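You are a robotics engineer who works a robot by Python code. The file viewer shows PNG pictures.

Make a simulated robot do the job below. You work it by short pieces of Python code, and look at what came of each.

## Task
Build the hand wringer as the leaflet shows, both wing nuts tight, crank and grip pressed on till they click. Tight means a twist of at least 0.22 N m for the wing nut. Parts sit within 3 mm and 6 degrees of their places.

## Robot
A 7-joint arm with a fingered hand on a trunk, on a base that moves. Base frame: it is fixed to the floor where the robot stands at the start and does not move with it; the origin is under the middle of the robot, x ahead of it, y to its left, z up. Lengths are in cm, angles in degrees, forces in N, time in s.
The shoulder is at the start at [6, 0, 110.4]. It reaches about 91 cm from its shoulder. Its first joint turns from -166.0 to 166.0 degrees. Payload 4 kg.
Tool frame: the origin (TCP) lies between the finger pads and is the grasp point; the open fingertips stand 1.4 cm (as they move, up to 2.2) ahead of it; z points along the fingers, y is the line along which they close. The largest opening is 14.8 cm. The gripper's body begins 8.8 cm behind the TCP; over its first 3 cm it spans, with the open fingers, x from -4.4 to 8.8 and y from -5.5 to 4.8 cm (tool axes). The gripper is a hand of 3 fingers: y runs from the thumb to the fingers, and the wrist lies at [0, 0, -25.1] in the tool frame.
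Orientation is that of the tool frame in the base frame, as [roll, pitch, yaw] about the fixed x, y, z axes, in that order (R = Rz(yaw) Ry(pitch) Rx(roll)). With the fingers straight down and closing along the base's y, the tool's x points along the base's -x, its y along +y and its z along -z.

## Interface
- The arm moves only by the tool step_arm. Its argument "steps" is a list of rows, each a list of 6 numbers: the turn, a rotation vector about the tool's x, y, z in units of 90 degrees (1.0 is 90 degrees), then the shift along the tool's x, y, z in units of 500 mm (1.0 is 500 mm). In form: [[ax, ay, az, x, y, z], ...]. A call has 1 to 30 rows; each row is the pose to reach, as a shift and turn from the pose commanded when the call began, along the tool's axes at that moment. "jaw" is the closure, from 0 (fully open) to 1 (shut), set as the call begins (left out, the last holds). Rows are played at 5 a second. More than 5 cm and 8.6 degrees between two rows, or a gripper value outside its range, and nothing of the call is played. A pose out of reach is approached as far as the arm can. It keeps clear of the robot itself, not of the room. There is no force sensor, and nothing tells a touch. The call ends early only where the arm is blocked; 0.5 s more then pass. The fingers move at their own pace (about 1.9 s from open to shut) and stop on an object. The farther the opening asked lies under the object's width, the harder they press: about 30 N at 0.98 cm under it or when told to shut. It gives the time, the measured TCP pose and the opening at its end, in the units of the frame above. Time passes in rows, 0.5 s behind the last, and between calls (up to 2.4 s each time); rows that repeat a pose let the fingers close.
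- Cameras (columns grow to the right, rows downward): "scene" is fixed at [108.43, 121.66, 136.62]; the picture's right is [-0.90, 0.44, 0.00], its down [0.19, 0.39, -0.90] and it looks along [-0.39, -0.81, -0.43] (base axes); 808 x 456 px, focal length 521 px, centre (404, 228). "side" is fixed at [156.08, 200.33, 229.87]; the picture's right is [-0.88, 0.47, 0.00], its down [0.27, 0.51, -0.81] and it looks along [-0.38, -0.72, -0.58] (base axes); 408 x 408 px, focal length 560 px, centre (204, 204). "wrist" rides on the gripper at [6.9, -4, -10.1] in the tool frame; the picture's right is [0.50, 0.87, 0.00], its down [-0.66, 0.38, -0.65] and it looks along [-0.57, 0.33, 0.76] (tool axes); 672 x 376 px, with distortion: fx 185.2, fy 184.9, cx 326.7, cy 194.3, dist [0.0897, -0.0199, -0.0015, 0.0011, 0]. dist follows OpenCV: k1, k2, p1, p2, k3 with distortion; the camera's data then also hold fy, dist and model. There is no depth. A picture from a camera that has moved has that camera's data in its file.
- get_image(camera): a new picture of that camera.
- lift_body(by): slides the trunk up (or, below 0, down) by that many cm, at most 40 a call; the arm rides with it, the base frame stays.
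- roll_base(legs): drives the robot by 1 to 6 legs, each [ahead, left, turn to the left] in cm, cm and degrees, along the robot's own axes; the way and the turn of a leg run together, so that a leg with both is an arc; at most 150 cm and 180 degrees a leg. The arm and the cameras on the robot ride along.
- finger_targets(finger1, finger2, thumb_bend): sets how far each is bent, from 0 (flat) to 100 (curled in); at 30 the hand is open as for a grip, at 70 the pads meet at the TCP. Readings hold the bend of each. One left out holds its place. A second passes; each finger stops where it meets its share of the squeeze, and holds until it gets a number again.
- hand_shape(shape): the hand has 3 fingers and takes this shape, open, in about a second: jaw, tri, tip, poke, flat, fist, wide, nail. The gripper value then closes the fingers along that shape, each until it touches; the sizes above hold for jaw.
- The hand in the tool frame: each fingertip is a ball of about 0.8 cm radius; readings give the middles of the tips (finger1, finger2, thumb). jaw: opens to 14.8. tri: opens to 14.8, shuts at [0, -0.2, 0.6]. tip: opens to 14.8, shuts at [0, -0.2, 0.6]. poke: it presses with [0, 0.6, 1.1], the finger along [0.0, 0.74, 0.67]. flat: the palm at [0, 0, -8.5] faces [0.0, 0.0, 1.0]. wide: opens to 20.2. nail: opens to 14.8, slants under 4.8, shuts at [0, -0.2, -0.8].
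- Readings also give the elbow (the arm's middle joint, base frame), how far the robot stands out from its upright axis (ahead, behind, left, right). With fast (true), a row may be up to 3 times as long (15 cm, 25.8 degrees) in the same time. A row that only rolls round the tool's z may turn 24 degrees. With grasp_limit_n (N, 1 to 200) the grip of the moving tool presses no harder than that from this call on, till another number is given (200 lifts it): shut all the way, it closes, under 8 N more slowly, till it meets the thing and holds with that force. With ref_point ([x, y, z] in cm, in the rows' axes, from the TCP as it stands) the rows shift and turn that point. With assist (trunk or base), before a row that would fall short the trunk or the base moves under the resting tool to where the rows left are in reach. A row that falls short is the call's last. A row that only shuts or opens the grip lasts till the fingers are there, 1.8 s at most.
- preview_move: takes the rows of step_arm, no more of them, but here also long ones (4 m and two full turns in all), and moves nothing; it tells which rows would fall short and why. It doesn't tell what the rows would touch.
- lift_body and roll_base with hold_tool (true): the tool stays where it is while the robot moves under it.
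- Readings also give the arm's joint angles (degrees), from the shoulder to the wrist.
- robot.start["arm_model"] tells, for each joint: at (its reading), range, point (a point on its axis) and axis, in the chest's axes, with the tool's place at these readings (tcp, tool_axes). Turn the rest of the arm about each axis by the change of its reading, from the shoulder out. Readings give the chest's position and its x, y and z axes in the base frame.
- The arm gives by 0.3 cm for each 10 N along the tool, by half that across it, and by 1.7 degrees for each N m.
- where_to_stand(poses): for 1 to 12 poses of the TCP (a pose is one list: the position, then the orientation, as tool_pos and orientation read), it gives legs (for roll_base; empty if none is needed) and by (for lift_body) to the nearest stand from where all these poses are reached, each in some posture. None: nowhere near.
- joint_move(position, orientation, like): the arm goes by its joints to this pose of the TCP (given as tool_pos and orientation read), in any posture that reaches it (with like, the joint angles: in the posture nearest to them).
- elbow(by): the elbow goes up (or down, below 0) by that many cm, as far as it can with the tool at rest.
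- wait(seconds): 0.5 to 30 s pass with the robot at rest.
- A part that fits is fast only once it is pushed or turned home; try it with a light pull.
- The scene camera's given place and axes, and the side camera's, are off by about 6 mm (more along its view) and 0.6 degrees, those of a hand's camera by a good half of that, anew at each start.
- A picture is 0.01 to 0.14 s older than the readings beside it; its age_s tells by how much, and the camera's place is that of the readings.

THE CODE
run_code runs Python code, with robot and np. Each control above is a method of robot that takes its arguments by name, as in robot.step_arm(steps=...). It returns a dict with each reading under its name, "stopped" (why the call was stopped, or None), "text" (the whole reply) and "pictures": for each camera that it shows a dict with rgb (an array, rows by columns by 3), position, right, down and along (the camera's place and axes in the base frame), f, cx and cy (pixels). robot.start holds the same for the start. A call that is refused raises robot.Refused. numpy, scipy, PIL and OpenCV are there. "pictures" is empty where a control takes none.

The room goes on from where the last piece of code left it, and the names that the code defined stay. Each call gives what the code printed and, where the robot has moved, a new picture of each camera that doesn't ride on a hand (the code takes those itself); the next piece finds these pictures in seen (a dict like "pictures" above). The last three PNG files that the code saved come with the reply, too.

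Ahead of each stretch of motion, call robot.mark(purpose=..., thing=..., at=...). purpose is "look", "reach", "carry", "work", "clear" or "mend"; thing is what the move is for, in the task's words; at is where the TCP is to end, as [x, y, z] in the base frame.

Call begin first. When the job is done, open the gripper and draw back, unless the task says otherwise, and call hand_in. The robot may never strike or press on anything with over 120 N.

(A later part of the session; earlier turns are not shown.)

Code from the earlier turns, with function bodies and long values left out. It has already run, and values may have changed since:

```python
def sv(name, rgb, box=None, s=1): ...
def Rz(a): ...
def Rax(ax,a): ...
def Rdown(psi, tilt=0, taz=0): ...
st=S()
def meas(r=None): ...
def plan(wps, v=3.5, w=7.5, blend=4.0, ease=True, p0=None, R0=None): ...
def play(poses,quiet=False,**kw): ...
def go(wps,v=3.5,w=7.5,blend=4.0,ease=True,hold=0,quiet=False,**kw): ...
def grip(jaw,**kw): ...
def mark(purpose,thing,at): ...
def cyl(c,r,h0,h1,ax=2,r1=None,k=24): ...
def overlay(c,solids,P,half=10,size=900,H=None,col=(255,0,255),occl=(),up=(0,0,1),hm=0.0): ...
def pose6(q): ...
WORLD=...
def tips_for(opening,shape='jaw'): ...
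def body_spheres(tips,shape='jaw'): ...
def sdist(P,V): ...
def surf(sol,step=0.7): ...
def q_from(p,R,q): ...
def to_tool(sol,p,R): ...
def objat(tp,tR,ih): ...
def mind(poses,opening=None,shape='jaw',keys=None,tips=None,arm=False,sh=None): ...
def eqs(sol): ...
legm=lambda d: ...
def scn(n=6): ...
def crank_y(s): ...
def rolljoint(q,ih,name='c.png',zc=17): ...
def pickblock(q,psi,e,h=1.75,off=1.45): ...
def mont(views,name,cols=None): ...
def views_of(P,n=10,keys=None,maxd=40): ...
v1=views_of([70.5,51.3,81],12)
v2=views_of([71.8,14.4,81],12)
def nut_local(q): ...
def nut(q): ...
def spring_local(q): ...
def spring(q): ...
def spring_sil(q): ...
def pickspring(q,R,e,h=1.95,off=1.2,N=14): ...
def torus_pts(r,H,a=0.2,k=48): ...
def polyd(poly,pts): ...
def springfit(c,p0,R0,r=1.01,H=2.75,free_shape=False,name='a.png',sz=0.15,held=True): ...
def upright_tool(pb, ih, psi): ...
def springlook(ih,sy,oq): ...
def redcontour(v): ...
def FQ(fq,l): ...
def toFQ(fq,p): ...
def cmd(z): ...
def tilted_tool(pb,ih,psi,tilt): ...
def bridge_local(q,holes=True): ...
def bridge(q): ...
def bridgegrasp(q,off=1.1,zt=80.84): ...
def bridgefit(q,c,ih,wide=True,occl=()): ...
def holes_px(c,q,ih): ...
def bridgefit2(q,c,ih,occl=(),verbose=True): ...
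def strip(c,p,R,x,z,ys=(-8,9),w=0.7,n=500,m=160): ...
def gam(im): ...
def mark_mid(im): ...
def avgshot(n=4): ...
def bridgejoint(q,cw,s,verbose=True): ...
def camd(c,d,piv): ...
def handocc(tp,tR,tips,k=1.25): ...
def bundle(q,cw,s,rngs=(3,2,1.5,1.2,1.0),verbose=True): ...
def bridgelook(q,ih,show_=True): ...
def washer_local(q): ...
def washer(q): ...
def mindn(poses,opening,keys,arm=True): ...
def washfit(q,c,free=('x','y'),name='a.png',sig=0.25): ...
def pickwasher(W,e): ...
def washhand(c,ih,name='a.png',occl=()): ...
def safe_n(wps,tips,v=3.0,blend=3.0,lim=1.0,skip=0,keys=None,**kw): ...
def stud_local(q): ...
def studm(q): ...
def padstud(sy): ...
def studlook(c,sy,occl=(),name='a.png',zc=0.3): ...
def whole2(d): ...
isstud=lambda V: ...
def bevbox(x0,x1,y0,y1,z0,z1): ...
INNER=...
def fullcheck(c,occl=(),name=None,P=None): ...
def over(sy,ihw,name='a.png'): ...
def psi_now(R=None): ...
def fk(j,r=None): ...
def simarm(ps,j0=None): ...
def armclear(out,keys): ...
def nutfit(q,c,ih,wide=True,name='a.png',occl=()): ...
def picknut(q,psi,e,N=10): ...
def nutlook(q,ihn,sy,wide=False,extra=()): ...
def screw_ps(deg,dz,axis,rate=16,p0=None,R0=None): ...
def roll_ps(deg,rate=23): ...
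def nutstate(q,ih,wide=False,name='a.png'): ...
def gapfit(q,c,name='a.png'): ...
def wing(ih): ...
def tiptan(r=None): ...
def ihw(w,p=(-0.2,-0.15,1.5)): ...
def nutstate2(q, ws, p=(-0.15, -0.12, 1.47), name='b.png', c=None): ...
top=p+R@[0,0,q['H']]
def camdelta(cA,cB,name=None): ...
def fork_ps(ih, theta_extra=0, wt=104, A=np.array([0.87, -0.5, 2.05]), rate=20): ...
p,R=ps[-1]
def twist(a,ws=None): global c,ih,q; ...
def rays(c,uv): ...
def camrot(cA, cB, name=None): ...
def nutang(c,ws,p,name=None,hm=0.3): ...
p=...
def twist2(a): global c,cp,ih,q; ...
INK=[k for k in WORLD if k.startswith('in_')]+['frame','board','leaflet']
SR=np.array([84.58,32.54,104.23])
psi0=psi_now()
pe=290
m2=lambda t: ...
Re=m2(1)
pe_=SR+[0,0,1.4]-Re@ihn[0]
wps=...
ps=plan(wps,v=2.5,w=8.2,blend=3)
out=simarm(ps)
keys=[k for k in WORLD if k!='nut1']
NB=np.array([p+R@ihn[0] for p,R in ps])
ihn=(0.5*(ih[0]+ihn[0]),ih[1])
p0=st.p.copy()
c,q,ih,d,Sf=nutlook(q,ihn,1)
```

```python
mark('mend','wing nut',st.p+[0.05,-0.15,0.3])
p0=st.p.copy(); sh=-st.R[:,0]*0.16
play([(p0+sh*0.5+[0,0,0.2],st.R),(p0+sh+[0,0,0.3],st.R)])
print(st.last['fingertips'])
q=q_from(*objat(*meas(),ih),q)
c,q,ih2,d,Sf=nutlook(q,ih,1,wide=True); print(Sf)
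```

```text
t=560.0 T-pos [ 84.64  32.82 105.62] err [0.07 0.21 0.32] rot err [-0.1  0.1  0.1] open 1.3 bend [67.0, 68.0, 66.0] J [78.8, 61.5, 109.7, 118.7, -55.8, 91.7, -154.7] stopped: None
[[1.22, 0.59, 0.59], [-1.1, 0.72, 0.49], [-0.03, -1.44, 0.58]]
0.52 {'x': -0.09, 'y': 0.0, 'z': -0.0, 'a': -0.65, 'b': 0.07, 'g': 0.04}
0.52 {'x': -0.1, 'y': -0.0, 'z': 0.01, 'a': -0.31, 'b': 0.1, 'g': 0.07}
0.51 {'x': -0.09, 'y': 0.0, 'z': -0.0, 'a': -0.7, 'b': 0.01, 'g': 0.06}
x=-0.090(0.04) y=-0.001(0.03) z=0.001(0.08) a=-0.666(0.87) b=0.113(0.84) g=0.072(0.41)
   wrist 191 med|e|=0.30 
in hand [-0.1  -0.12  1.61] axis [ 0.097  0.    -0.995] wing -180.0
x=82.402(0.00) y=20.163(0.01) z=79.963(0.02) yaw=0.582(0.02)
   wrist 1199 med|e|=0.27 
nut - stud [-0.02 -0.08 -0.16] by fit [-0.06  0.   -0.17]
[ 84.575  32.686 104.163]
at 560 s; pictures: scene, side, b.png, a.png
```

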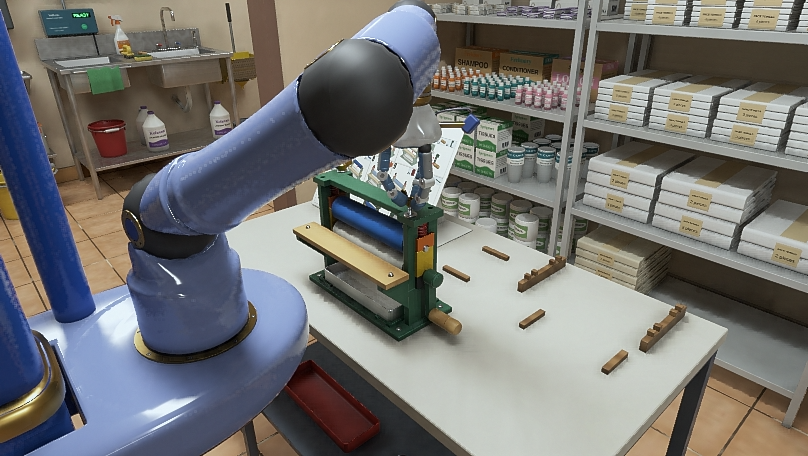

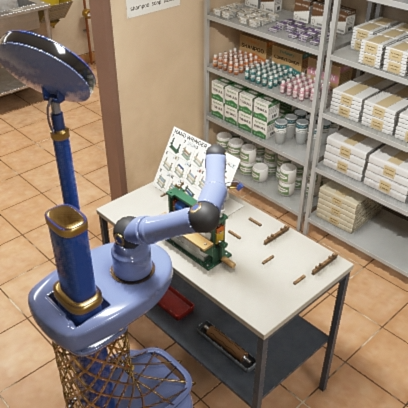

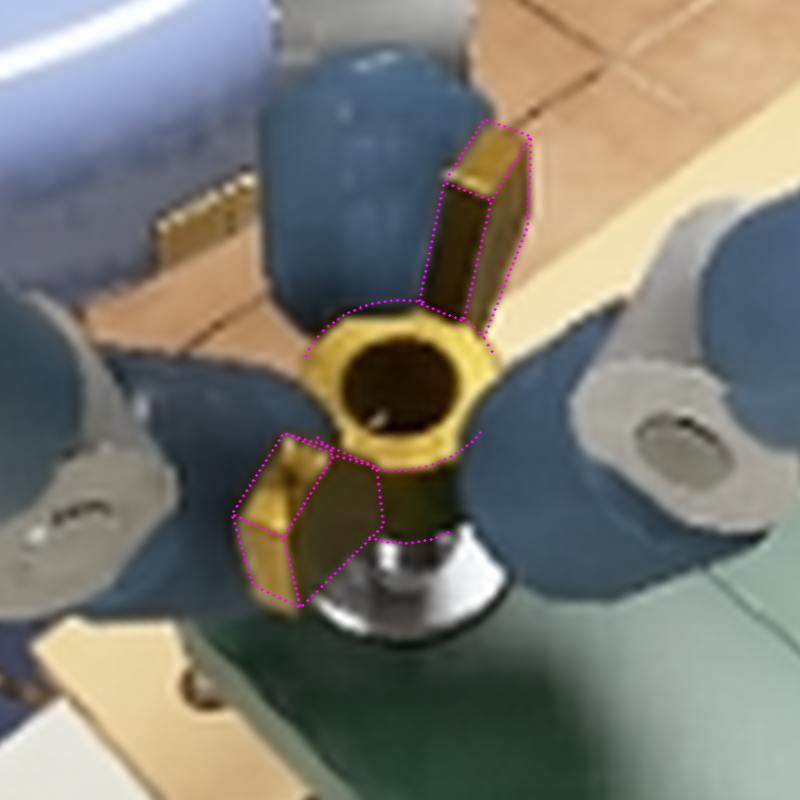

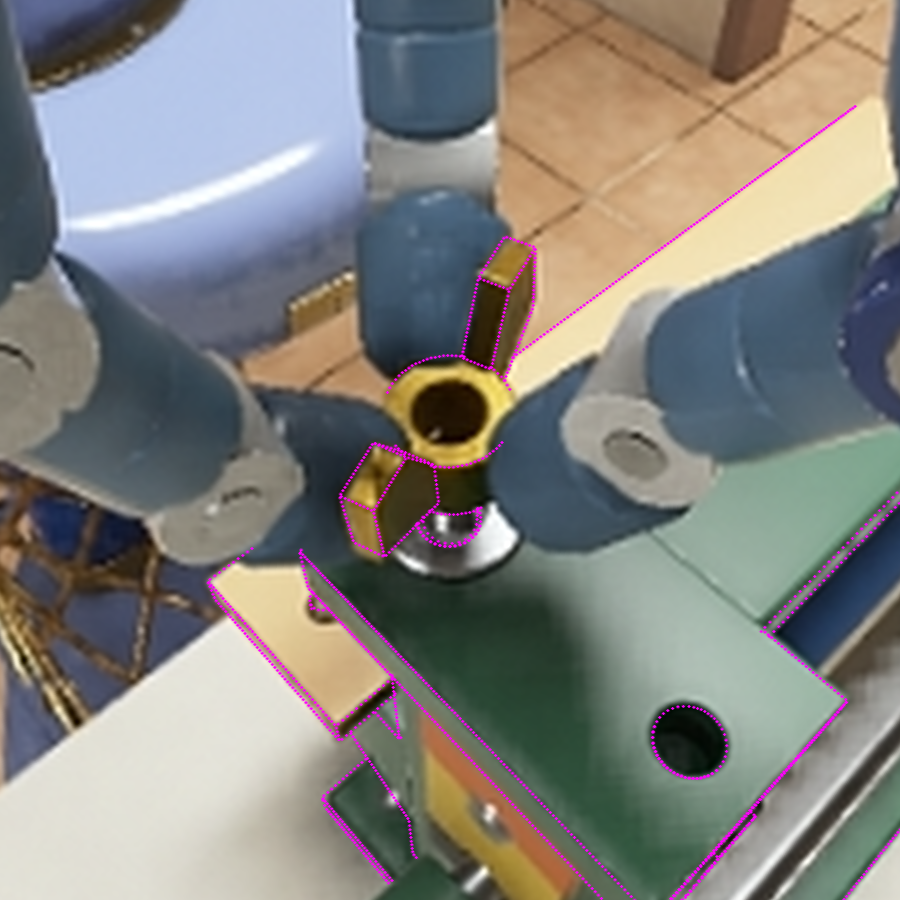

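```python
ih=ih2
ax=meas()[1]@ih[1][:,2]; rv=np.cross(ax,[0,0,1]); ang=np.degrees(np.arcsin(np.linalg.norm(rv))); print(ax,ang)
piv=st.p+st.R@ih[0]; p0,R0=st.p.copy(),st.R.copy()
def tl(t,dz): Q=Rax(rv/np.linalg.norm(rv),ang*t); return (piv+Q@(p0-piv)+[0,0,dz],Q@R0)
play([tl(.5,0.05),tl(1,0.0),tl(1,-0.2),tl(1,-0.45)])
print(st.last['fingertips'])
q=q_from(*objat(*meas(),ih),q)
c,q,ih2,d,Sf=nutlook(q,ih,1,wide=True); print(Sf,pose6(q)[1][:,2].round(3))
```

```text
[-0.032  0.093  0.995] 5.643820475778627
t=561.0 T-pos [ 84.66  32.55 105.06] err [0.05 0.1  0.21] rot err [-0.5 -0.1  0.1] open 1.25 bend [67.0, 67.0, 66.0] J [77.9, 58.7, 109.2, 121.7, -58.4, 90.6, -151.6] stopped: None
[[1.1, 0.62, 0.63], [-1.08, 0.75, 0.59], [-0.03, -1.44, 0.58]]
0.45 {'x': -0.06, 'y': -0.03, 'z': 0.03, 'a': -0.04, 'b': 2.31, 'g': 1.41}
0.44 {'x': -0.06, 'y': -0.03, 'z': 0.03, 'a': 0.51, 'b': 2.41, 'g': 1.32}
0.44 {'x': -0.06, 'y': -0.03, 'z': 0.03, 'a': 0.36, 'b': 2.35, 'g': 1.35}
x=-0.076(0.05) y=-0.042(0.03) z=0.060(0.08) a=0.318(0.91) b=2.475(0.83) g=1.505(0.42)
   wrist 189 med|e|=0.34 
in hand [ 0.03 -0.15  1.56] axis [ 0.054 -0.005 -0.999] wing 178.5
x=82.323(0.01) y=20.193(0.01) z=79.980(0.01) yaw=0.563(0.03)
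   wrist 1042 med|e|=0.25 
nut - stud [ 0.   -0.11 -0.74] by fit [-0.08 -0.   -0.68]
[ 84.5    32.715 104.18 ] [ 0.006 -0.036  0.999]
at 561 s; pictures: scene, side, b.png, a.png
```

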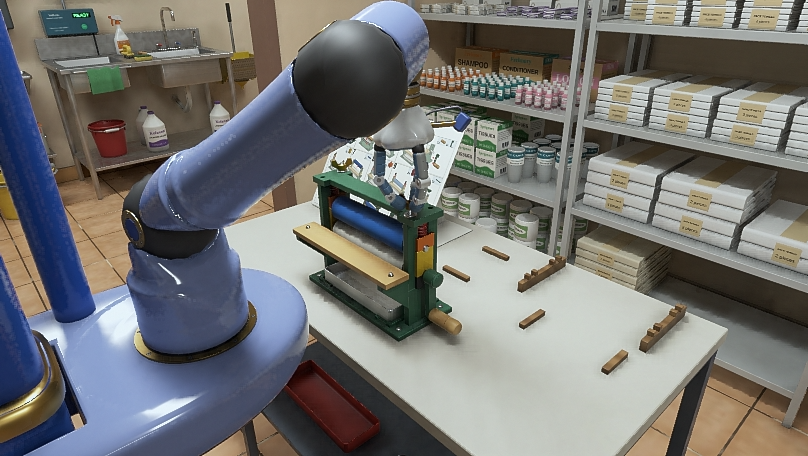

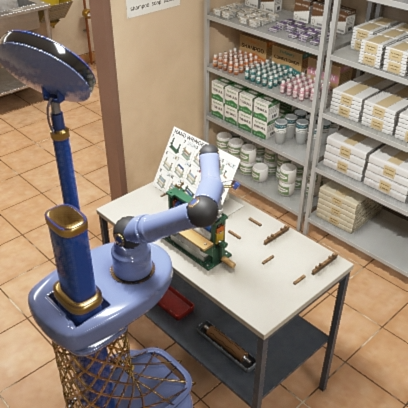

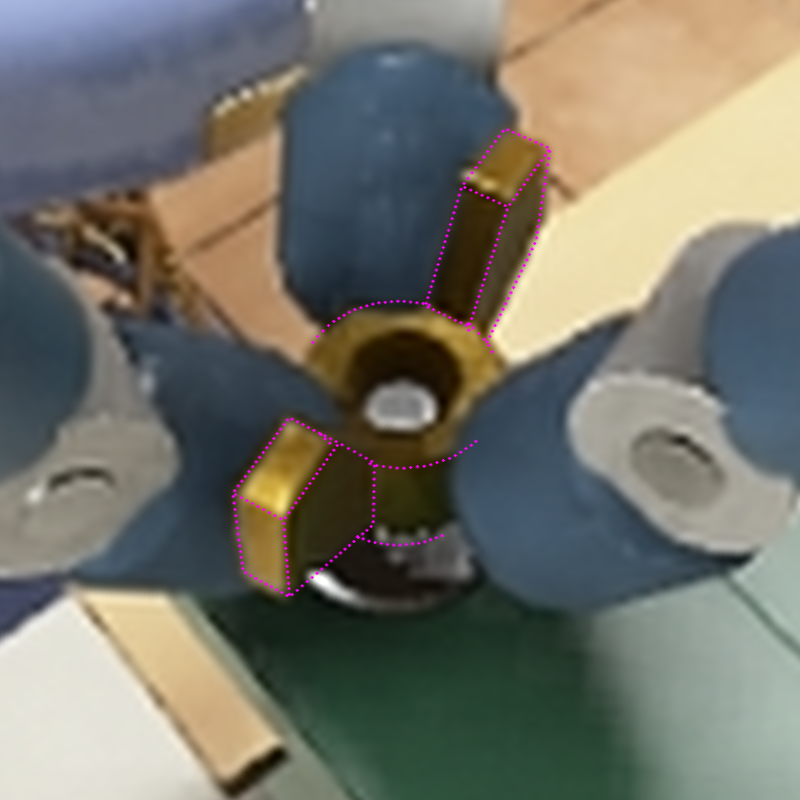

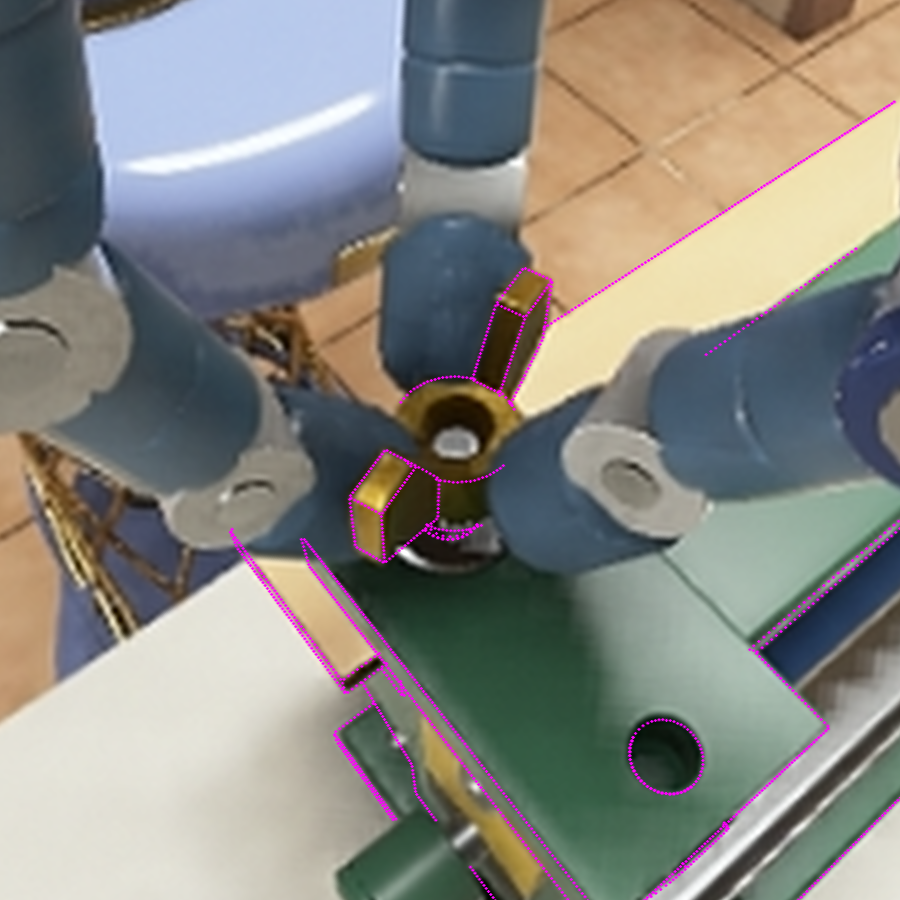

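```python
ih=ih2
mark('work','wing nut',[84.55,32.6,104.3])
Rv=Rdown(290); hub=st.p+st.R@(ih[0]+ih[1]@[0,0,0.95]); print(hub)
hub[:2]=np.array([84.5,32.71])-np.array([0.04,0.1])
pv_=hub-Rv@np.array([-0.03,-0.1,0.6]); print(pv_)
ps=plan([(pv_+[0,0,-0.3],Rv)],v=0.2,w=3,ease=False)
AX=hub[:2].copy()
ps2=screw_ps(90,-0.2,AX,p0=ps[-1][0],R0=Rv)
ps3=screw_ps(350,-0.12,AX,p0=ps[-1][0],R0=Rv,rate=17)
ps3=[(p+[0,0,-0.2*min(1,(i+1)/5)],R) for i,(p,R) in enumerate(ps3)]
out=simarm(ps+ps3); print(len(ps),len(ps3),out[-1][0].round(0),armclear(out,INK),ps3[-1][0])
play(ps); print(st.last['fingertips'])
q=q_from(*objat(*meas(),ihw(-1,(-0.05,-0.1,1.55))),q)
c,q,ih,d,Sf=nutlook(q,ihw(-1,(-0.05,-0.1,1.55)),1,wide=True)
```

```text
[ 84.424  32.533 104.248]
[ 84.544  32.672 104.848]
2 22 [ 63.   5.  54. 120.  -5.  57. 144.] (20.8, 'in_studs', 9) [ 84.532  32.686 104.228]
t=561.7 T-pos [ 84.61  32.76 104.78] err [0.06 0.09 0.23] rot err [-0.3 -0.1 -0. ] open 1.32 bend [68.0, 67.0, 66.0] J [78.8, 61.8, 108.7, 119.6, -56.4, 90.6, -154.4] stopped: None
[[1.1, 0.62, 0.63], [-1.17, 0.66, 0.52], [0.02, -1.42, 0.49]]
0.5 {'x': 0.01, 'y': 0.02, 'z': 0.01, 'a': 0.07, 'b': 0.29, 'g': 1.21}
0.5 {'x': 0.01, 'y': 0.02, 'z': -0.0, 'a': 0.6, 'b': -0.05, 'g': 1.35}
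0.5 {'x': 0.0, 'y': 0.02, 'z': 0.0, 'a': 0.13, 'b': 0.11, 'g': 1.3}
x=0.004(0.07) y=0.021(0.03) z=0.010(0.09) a=0.240(0.92) b=1.096(1.24) g=1.256(0.40)
   wrist 169 med|e|=0.21 
in hand [-0.07 -0.13  1.54] axis [ 0.019  0.004 -1.   ] wing -2.3
x=82.309(0.01) y=20.181(0.01) z=79.978(0.01) yaw=0.499(0.03)
   wrist 1083 med|e|=0.25 
nut - stud [-0.   -0.04 -0.96] by fit [-0.02 -0.07 -0.95]
at 562 s; pictures: scene, side, b.png, a.png
```

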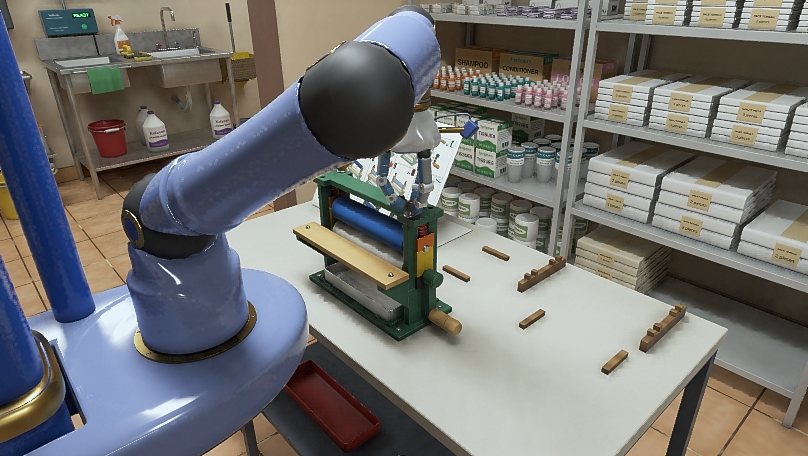

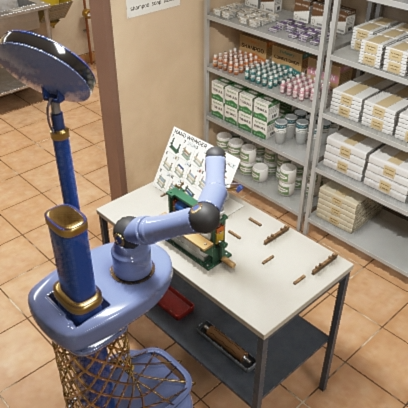

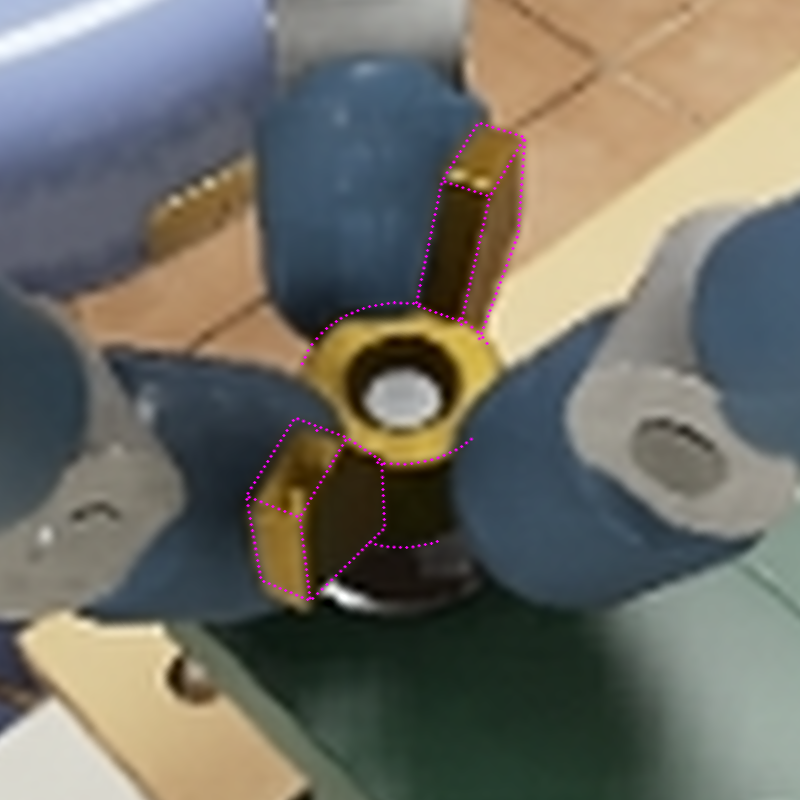

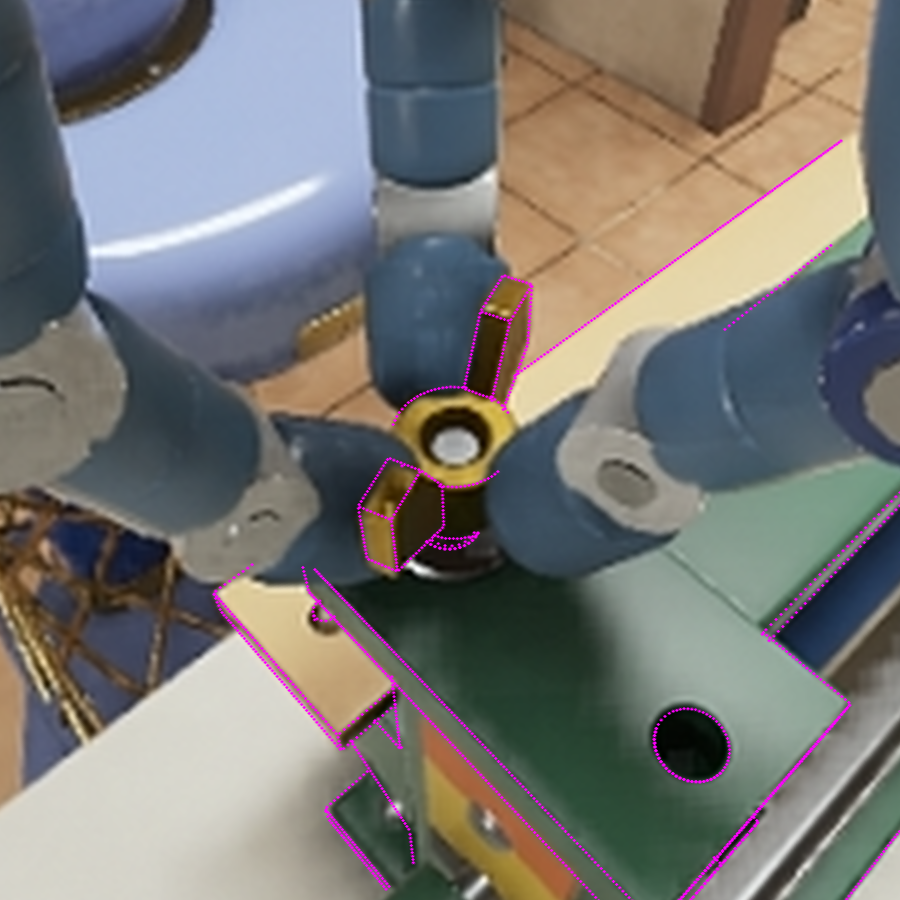

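```python
play(ps3,fast=True); print(st.last['elbow'])
q,ih,c=nutstate2(q,[-22,-14,-6,0],p=(-0.1,-0.1,1.55))
fq=fullcheck(c,eqs(nut(q))); Sf=FQ(fq,[2.3,12.5,24.2]); print('nut - stud',(pose6(q)[0]-Sf).round(2))
```

```text
t=566.5 T-pos [ 84.72  32.83 104.55] err [0.18 0.14 0.32] rot err [-0.3 -0.1 -0. ] open 1.35 bend [69.0, 67.0, 65.0] J [59.4, 4.4, 49.6, 119.7, -3.5, 57.7, 142.0] stopped: None
[102.42, 56.76, 143.63]
in hand [-0.24 -0.14  1.56] wing -1.2 nut [ 84.65  32.61 102.94] yaw 121.2 tips [[0.91, 0.57, 0.53], [-1.38, 0.61, 0.63], [0.02, -1.42, 0.49]] tan [0.04 0.16 0.02]
x=82.435(0.00) y=20.205(0.01) z=79.955(0.01) yaw=0.584(0.02)
   wrist 1471 med|e|=0.31 
nut - stud [ 0.05 -0.12 -1.22]
at 567 s; pictures: scene, side, b.png
```

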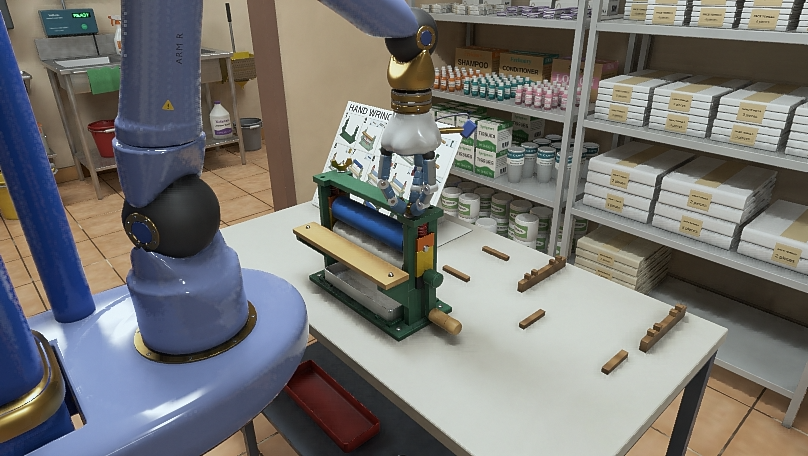

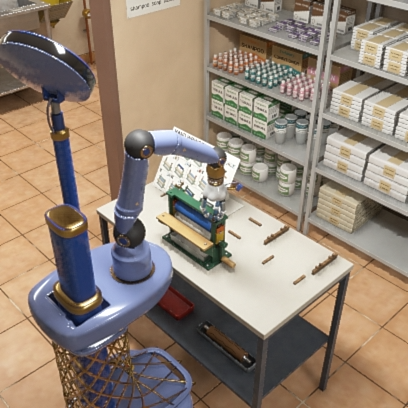

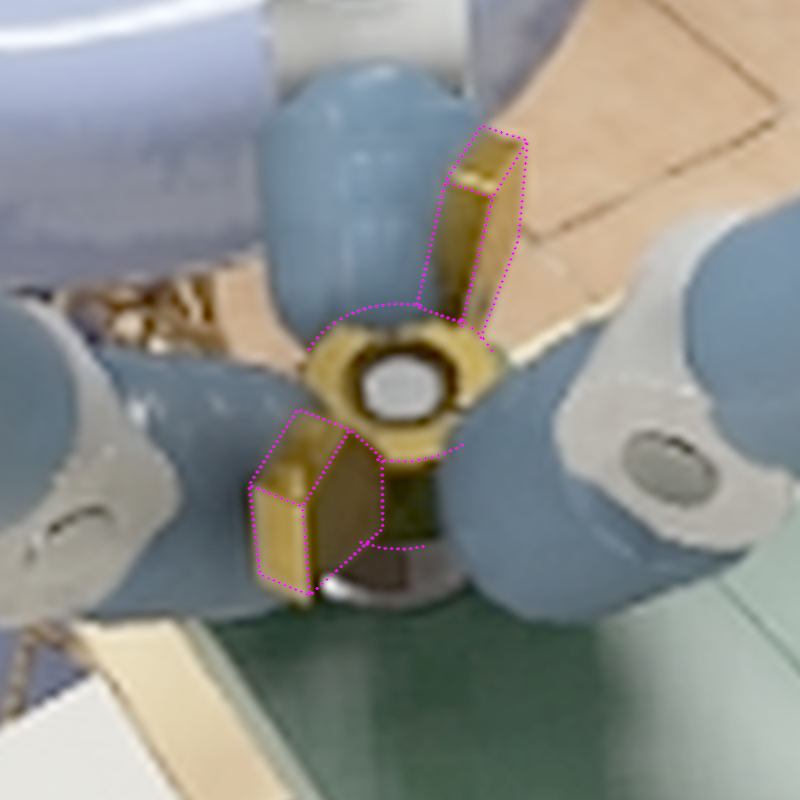

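```python
grip(1-8.0/14.8); print(st.last['fingertips'])
q,ih,c=nutstate2(q,[-8,-2,4],p=(-0.15,-0.1,1.55),c=avgshot(6))
def protr(q,c,hs=(-0.15,-0.05,0.05,0.15),name='a.png'):
    p,R=pose6(q); top=p+R@[0,0,q['H']]
    mont([overlay(c,[cyl(top[:2],0.29,top[2]+h-0.001,top[2]+h,k=20)],top,1.1,450,hm=0.0) for h in hs],name,4)
protr(q,c)
fq=fullcheck(c,eqs(nut(q))); Sf=FQ(fq,[2.3,12.5,24.2]); print('nut - stud',(pose6(q)[0]-Sf).round(2),Sf)
Q,r,nm=body_spheres(tips_for(8.0),'jaw')
for a,b,n in zip(Q,r,nm):
    if n.startswith('f1'): print(n,a.round(2),b)
```

```text
t=568.3 T-pos [ 84.45  32.89 104.4 ] err [-0.08  0.2   0.17] rot err [-0.4 -0.1  0.2] open 7.94 bend [49.0, 48.0, 48.0] J [59.4, 4.4, 49.7, 119.7, -3.6, 57.6, 141.9] stopped: None
[[4.1, 2.42, 0.51], [-4.23, 2.4, 0.71], [-0.06, -4.81, 0.63]]
in hand [-0.19 -0.05  1.57] wing -0.9 nut [ 84.5   32.69 102.91] yaw 121.1 tips [[4.1, 2.42, 0.51], [-4.23, 2.4, 0.71], [-0.06, -4.81, 0.63]] tan [ 0.05  0.04 -0.06]
x=82.288(0.00) y=20.271(0.01) z=79.970(0.01) yaw=0.550(0.02)
   wrist 1235 med|e|=0.26 
nut - stud [ 0.04 -0.1  -1.26] [ 84.468  32.792 104.17 ]
f1prox [ 3.2   1.85 -8.9 ] 1.1
f1prox [ 3.82  2.2  -7.89] 1.1
f1prox [ 4.43  2.56 -6.87] 1.1
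f1prox [ 5.04  2.91 -5.86] 1.1
f1prox [ 5.66  3.27 -4.84] 1.1
f1knuckle [ 5.66  3.27 -4.84] 1.2
f1mid [ 5.66  3.27 -4.84] 0.95
f1mid [ 5.5   3.17 -3.99] 0.95
f1mid [ 5.33  3.08 -3.13] 0.95
f1mid [ 5.17  2.99 -2.28] 0.95
f1mid [ 5.01  2.89 -1.42] 0.95
f1distal [ 5.01  2.89 -1.42] 0.85
f1distal [ 4.8   2.77 -0.92] 0.85
f1distal [ 4.58  2.65 -0.41] 0.85
f1distal [4.37 2.52 0.09] 0.85
f1distal [4.16 2.4  0.6 ] 0.85
at 568 s; pictures: scene, side, b.png, a.png
```

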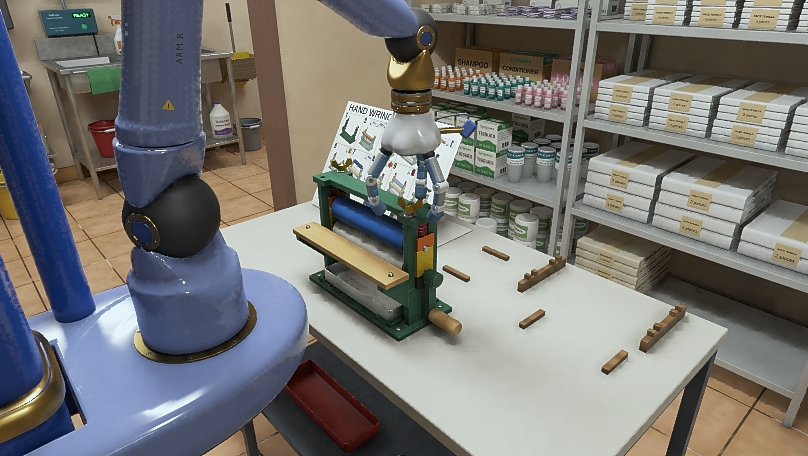

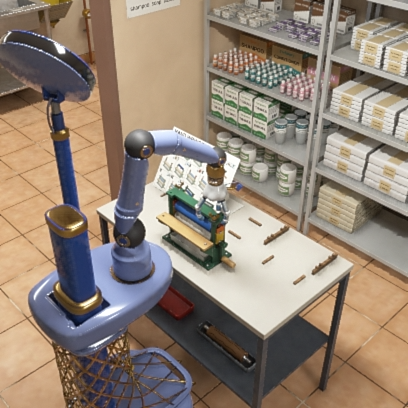

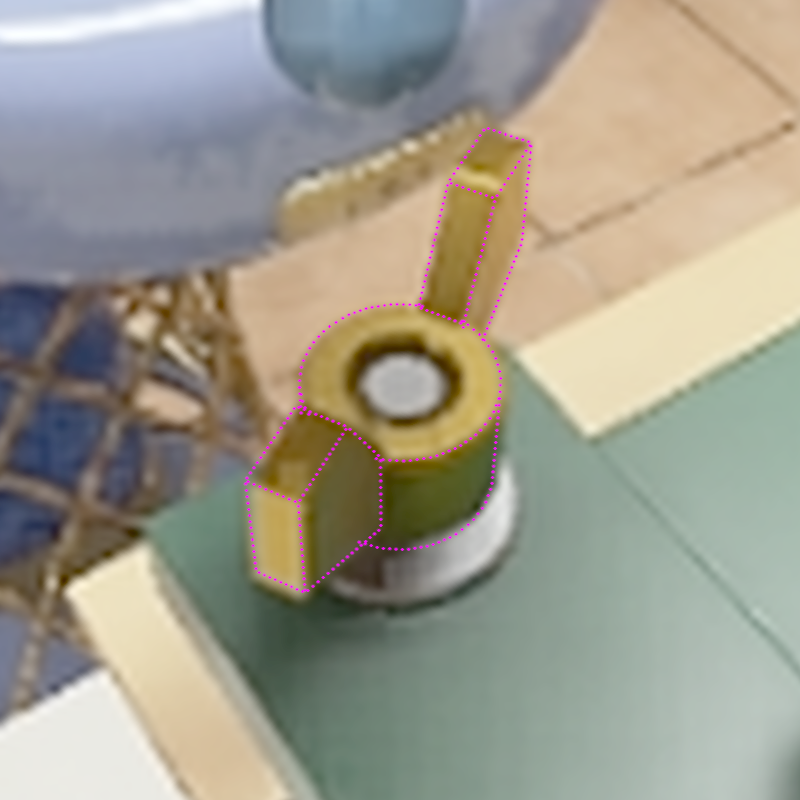

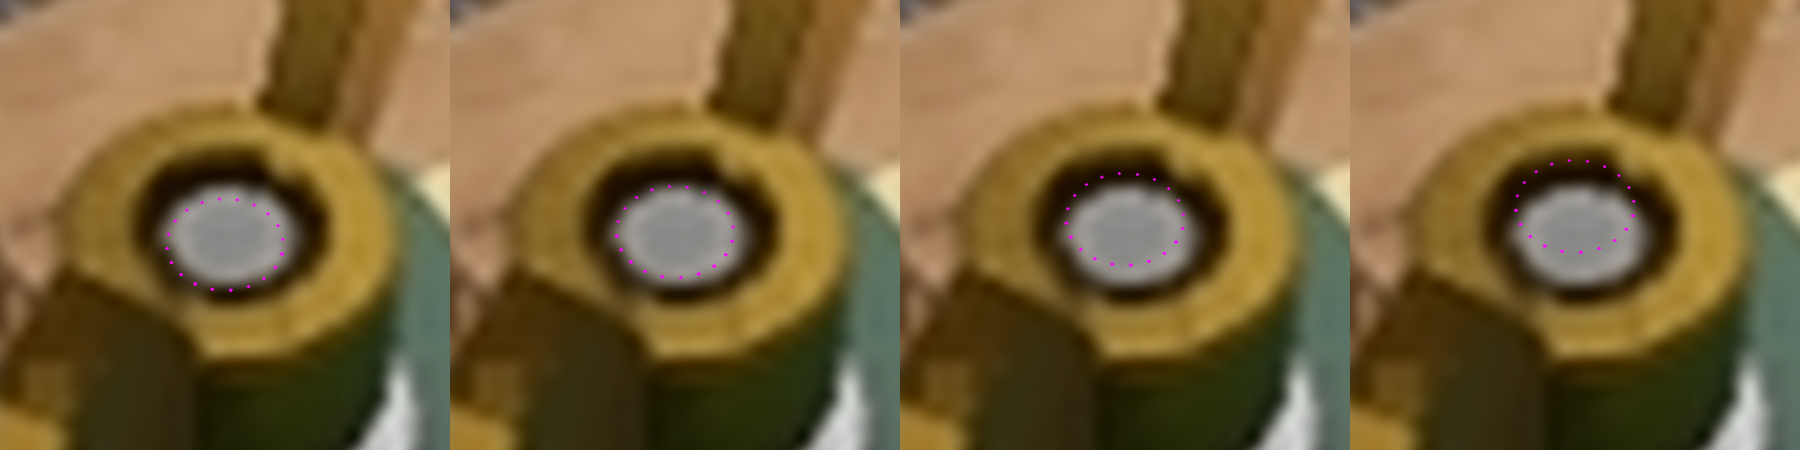

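```python
PN=np.array([84.47,32.57,102.69]); Rs=Rz(150)@st.R; F1=np.array([4.13,2.41,0.6])
def spin_pose(a,rs,zb,R=None):
    R=Rs if R is None else R
    return (np.r_[PN[:2],zb]+R@np.array([rs*np.cos(np.radians(a))-F1[0],rs*np.sin(np.radians(a))-F1[1],-2.15]),R)
r1=roll_ps(150,rate=22); n=len(r1); pA=spin_pose(30,3.6,PN[2])[0]
r1=[(p+(pA-p)*((i+1)/n)**2,R) for i,(p,R) in enumerate(r1)]
r1+=[spin_pose(40,2.7,PN[2]),spin_pose(58,2.1,PN[2]),spin_pose(78,1.95,PN[2])]
NL=nut(dict(q,x=PN[0],y=PN[1],z=PN[2],rx_=0,ry_=0))
print([round(float(min(sdist(p+tips_for(8.0)@R.T,V).min() for V in NL))-0.8,2) for p,R in r1], simarm(r1)[-1][0].round(0), mind(r1,opening=8,keys=['in_bridge','in_nL','in_wR']))
mark('work','wing nut',r1[-1][0])
play(r1,fast=True)
pn=st.R.T@(PN-st.p); print('expected',pn.round(2))
q,ih,c=nutstate2(q,[144,149,154],p=tuple(pn))
```

```text
[2.19, 2.08, 1.95, 1.66, 1.69, 2.46, 2.25, 1.98, 1.1, 0.48, 0.33] [ 74.   6.  60. 118.  -6.  59. -11.] (0.41, 'in_bridge', 'thumbdistal')
t=571.0 T-pos [ 85.13  36.38 105.03] err [0.16 0.09 0.19] rot err [-0.2 -0.   0.1] open 7.95 bend [49.0, 48.0, 48.0] J [84.7, 8.9, 72.3, 118.3, -9.6, 59.4, -7.8] stopped: None
expected [3.72 0.5  2.15]
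in hand [3.72 0.43 2.24] wing 148.4 nut [ 84.63  32.6  102.85] yaw 121.7 tips [[4.1, 2.42, 0.51], [-4.23, 2.4, 0.71], [-0.06, -4.81, 0.63]] tan [ 0.05  0.04 -0.06]
at 571 s; pictures: scene, side, b.png
```

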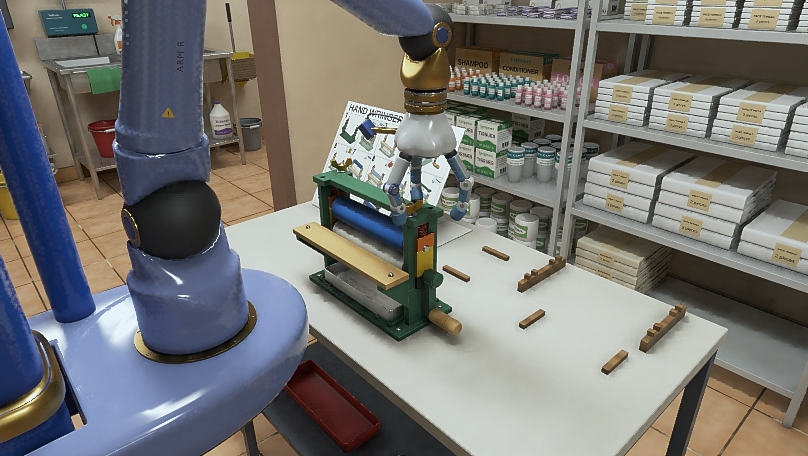

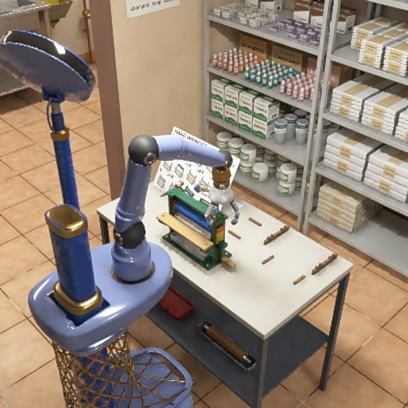

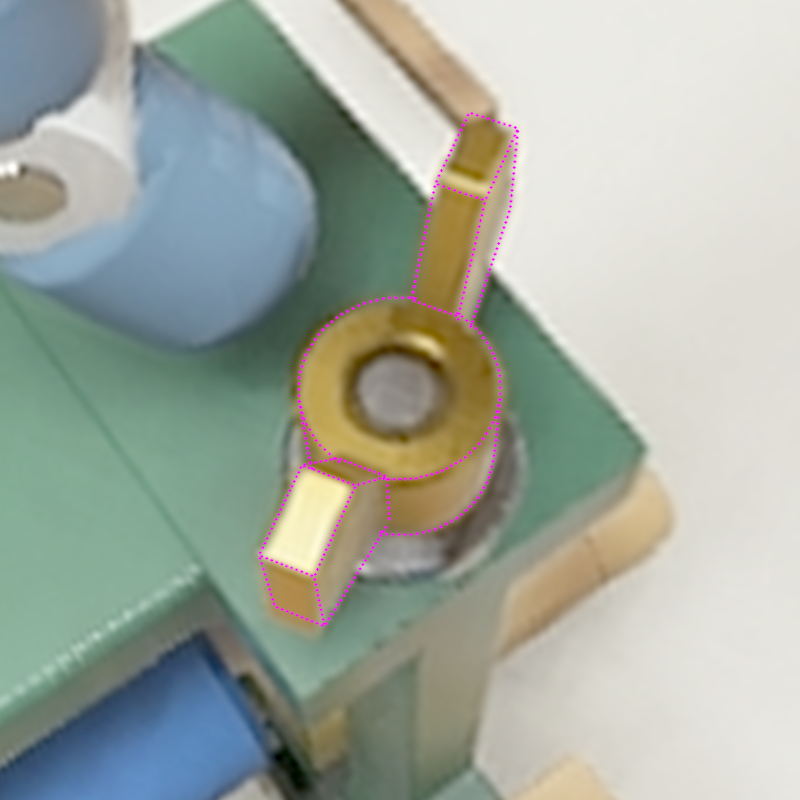

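```python
SP=dict(a=78.,z=PN[2]-0.05)
def spin(deg,rate=24,rs=1.92):
    n=int(np.ceil(deg/rate)); ps=[]
    for i in range(n):
        t=(i+1)/n; ps.append(spin_pose(SP['a']+deg*t,rs,SP['z']-0.125*deg*t/360))
    SP['a']+=deg; SP['z']-=0.125*deg/360; return ps
def spinlook(name='b.png'):
    global q,ih,c
    pn=st.R.T@(np.r_[PN[:2],SP['z']]-st.p); w=SP['a']+32
    q,ih,c=nutstate2(q,[w-16,w-8,w,w+8,w+16],p=tuple(pn),name=name,c=avgshot(4)); print('expected',pn.round(2),'lead %.1f'%((wing(ih)-SP['a']+90)%180-90))
ps=spin(712)
out=simarm(ps); print(out[-1][0].round(0),np.ptp([o[0] for o in out],axis=0).round(0),mind(ps,opening=8,keys=['in_bridge','in_nL']))
play(ps); spinlook(); protr(q,c,(0.05,0.15,0.25,0.35))
```

```text
[ 87.  11.  77. 119. -13.  59.  -4.] [32. 25. 33.  7. 28.  3. 30.] (0.71, 'in_bridge', 'f1distal')
t=577.6 T-pos [ 85.07  36.02 104.71] err [-0.   -0.02  0.17] rot err [-0.4 -0.1  0.3] open 8.98 bend [35.0, 48.0, 48.0] J [126.9, -11.2, 103.6, 118.7, 12.9, 59.6, -30.1] stopped: None
in hand [3.43 0.53 2.19] wing 122.5 nut [ 84.57  32.53 102.54] yaw 147.9 tips [[6.25, 3.6, 0.37], [-4.23, 2.4, 0.71], [-0.06, -4.81, 0.63]] tan [-0.01  0.04 -0.06]
expected [3.47 0.61 2.15] lead 52.5
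at 578 s; pictures: scene, side, b.png, a.png
```

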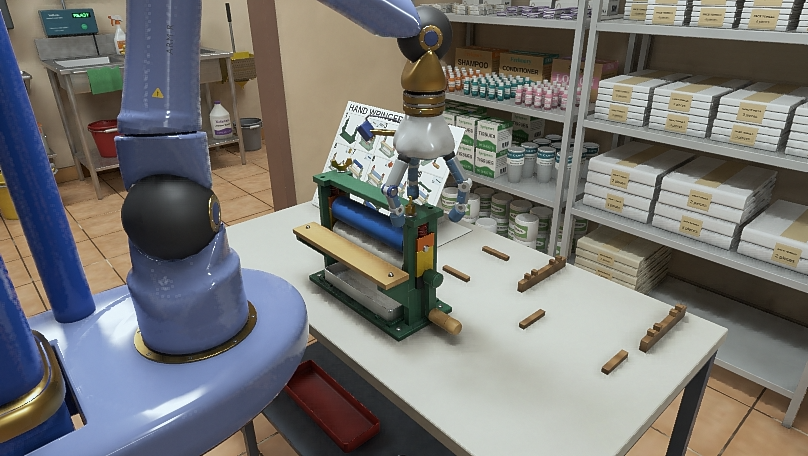

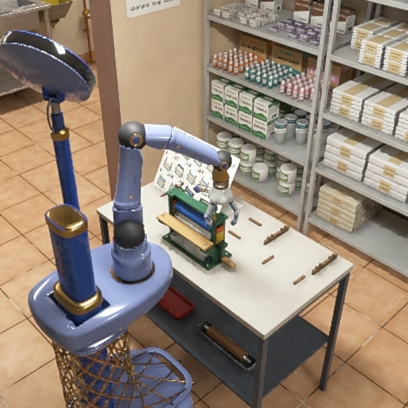

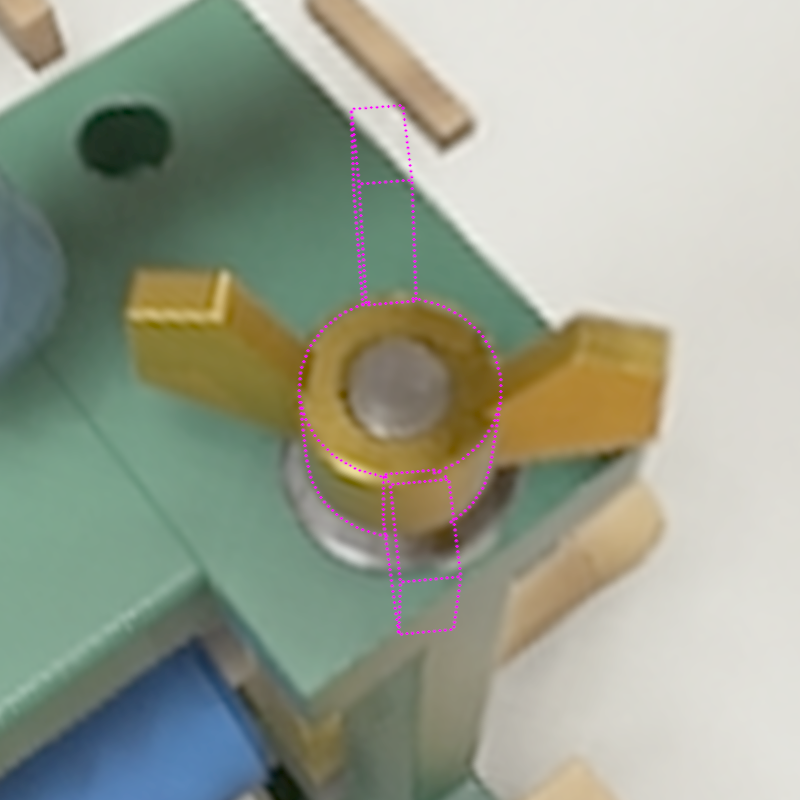

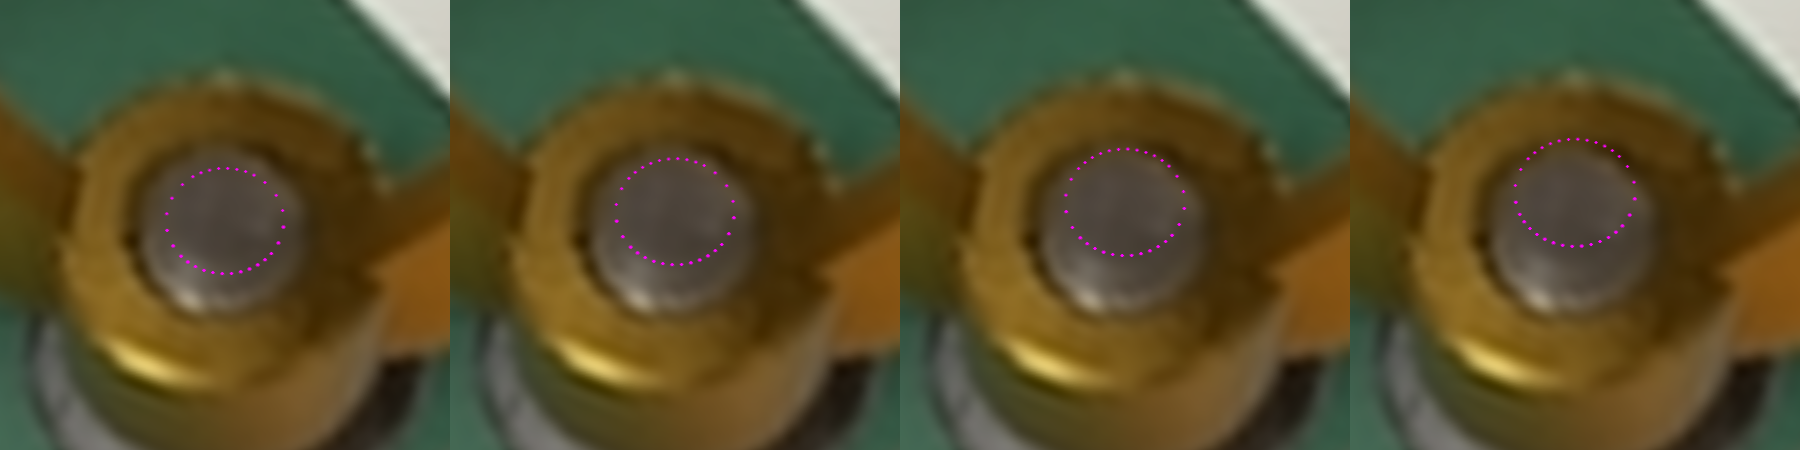

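```python
r=robot.get_image('wrist'); print({k:r[k] for k in r if k in('bend','fingertips','opening','clock')})
c=avgshot(8); pn=ih[0]
q,ih,c=nutstate2(q,[34,42,50],p=tuple(pn),c=c)
p,R=pose6(q); top=p+R@[0,0,q['H']]
v1=[overlay(c,[cyl(top[:2],0.29,top[2]+h-0.001,top[2]+h,k=20)],top,1.1,450,hm=0.0) for h in (0.1,0.2,0.3)]
v2=[overlay(c,[cyl(p[:2],1.07,p[2]-g-0.2,p[2]-g,k=32)],p+[0,0,0.3],1.8,450,hm=0.0,occl=eqs(nut(q))) for g in (-0.1,0.05,0.2)]
mont(v1+v2,'a.png',3)
fq=fullcheck(c,eqs(nut(q))); Sf=FQ(fq,[2.3,12.5,24.2]); print('nut - stud',(pose6(q)[0]-Sf).round(2),Sf)
sv('c.png',overlay(c,whole2(fq)+nut(q),Sf,9,1000,hm=0.0,occl=INNER)['rgb'])
```

```text
Traceback (most recent call last):
  File "code339", line 1, in <module>
    r=robot.get_image('wrist'); print({k:r[k] for k in r if k in('bend','fingertips','opening','clock')})
TypeError: Robot.__getattr__.<locals>.call() takes 0 positional arguments but 1 was given
at 578 s; pictures: none, as the robot has not moved
```

```python
r=robot.get_image(camera='wrist'); print({k:r[k] for k in r if k in('bend','fingertips','opening','clock')})
c=avgshot(8); pn=ih[0]
q,ih,c=nutstate2(q,[34,42,50],p=tuple(pn),c=c)
p,R=pose6(q); top=p+R@[0,0,q['H']]
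v1=[overlay(c,[cyl(top[:2],0.29,top[2]+h-0.001,top[2]+h,k=20)],top,1.1,450,hm=0.0) for h in (0.1,0.2,0.3)]
v2=[overlay(c,[cyl(p[:2],1.07,p[2]-g-0.2,p[2]-g,k=32)],p+[0,0,0.3],1.8,450,hm=0.0,occl=eqs(nut(q))) for g in (-0.1,0.05,0.2)]
mont(v1+v2,'a.png',3)
fq=fullcheck(c,eqs(nut(q))); Sf=FQ(fq,[2.3,12.5,24.2]); print('nut - stud',(pose6(q)[0]-Sf).round(2),Sf)
sv('c.png',overlay(c,whole2(fq)+nut(q),Sf,9,1000,hm=0.0,occl=INNER)['rgb'])
```

```text
{}
in hand [3.43 0.46 2.13] wing 45.2 nut [ 84.56  32.57 102.65] yaw -134.9 tips [[6.25, 3.6, 0.37], [-4.23, 2.4, 0.71], [-0.06, -4.81, 0.63]] tan [-0.01  0.04 -0.06]
x=82.438(0.02) y=20.090(0.01) z=80.032(0.02) yaw=0.639(0.08)
   wrist 782 med|e|=0.31 
nut - stud [-0.04 -0.04 -1.58] [ 84.599  32.614 104.232]
at 578 s; pictures: b.png, a.png, c.png
```

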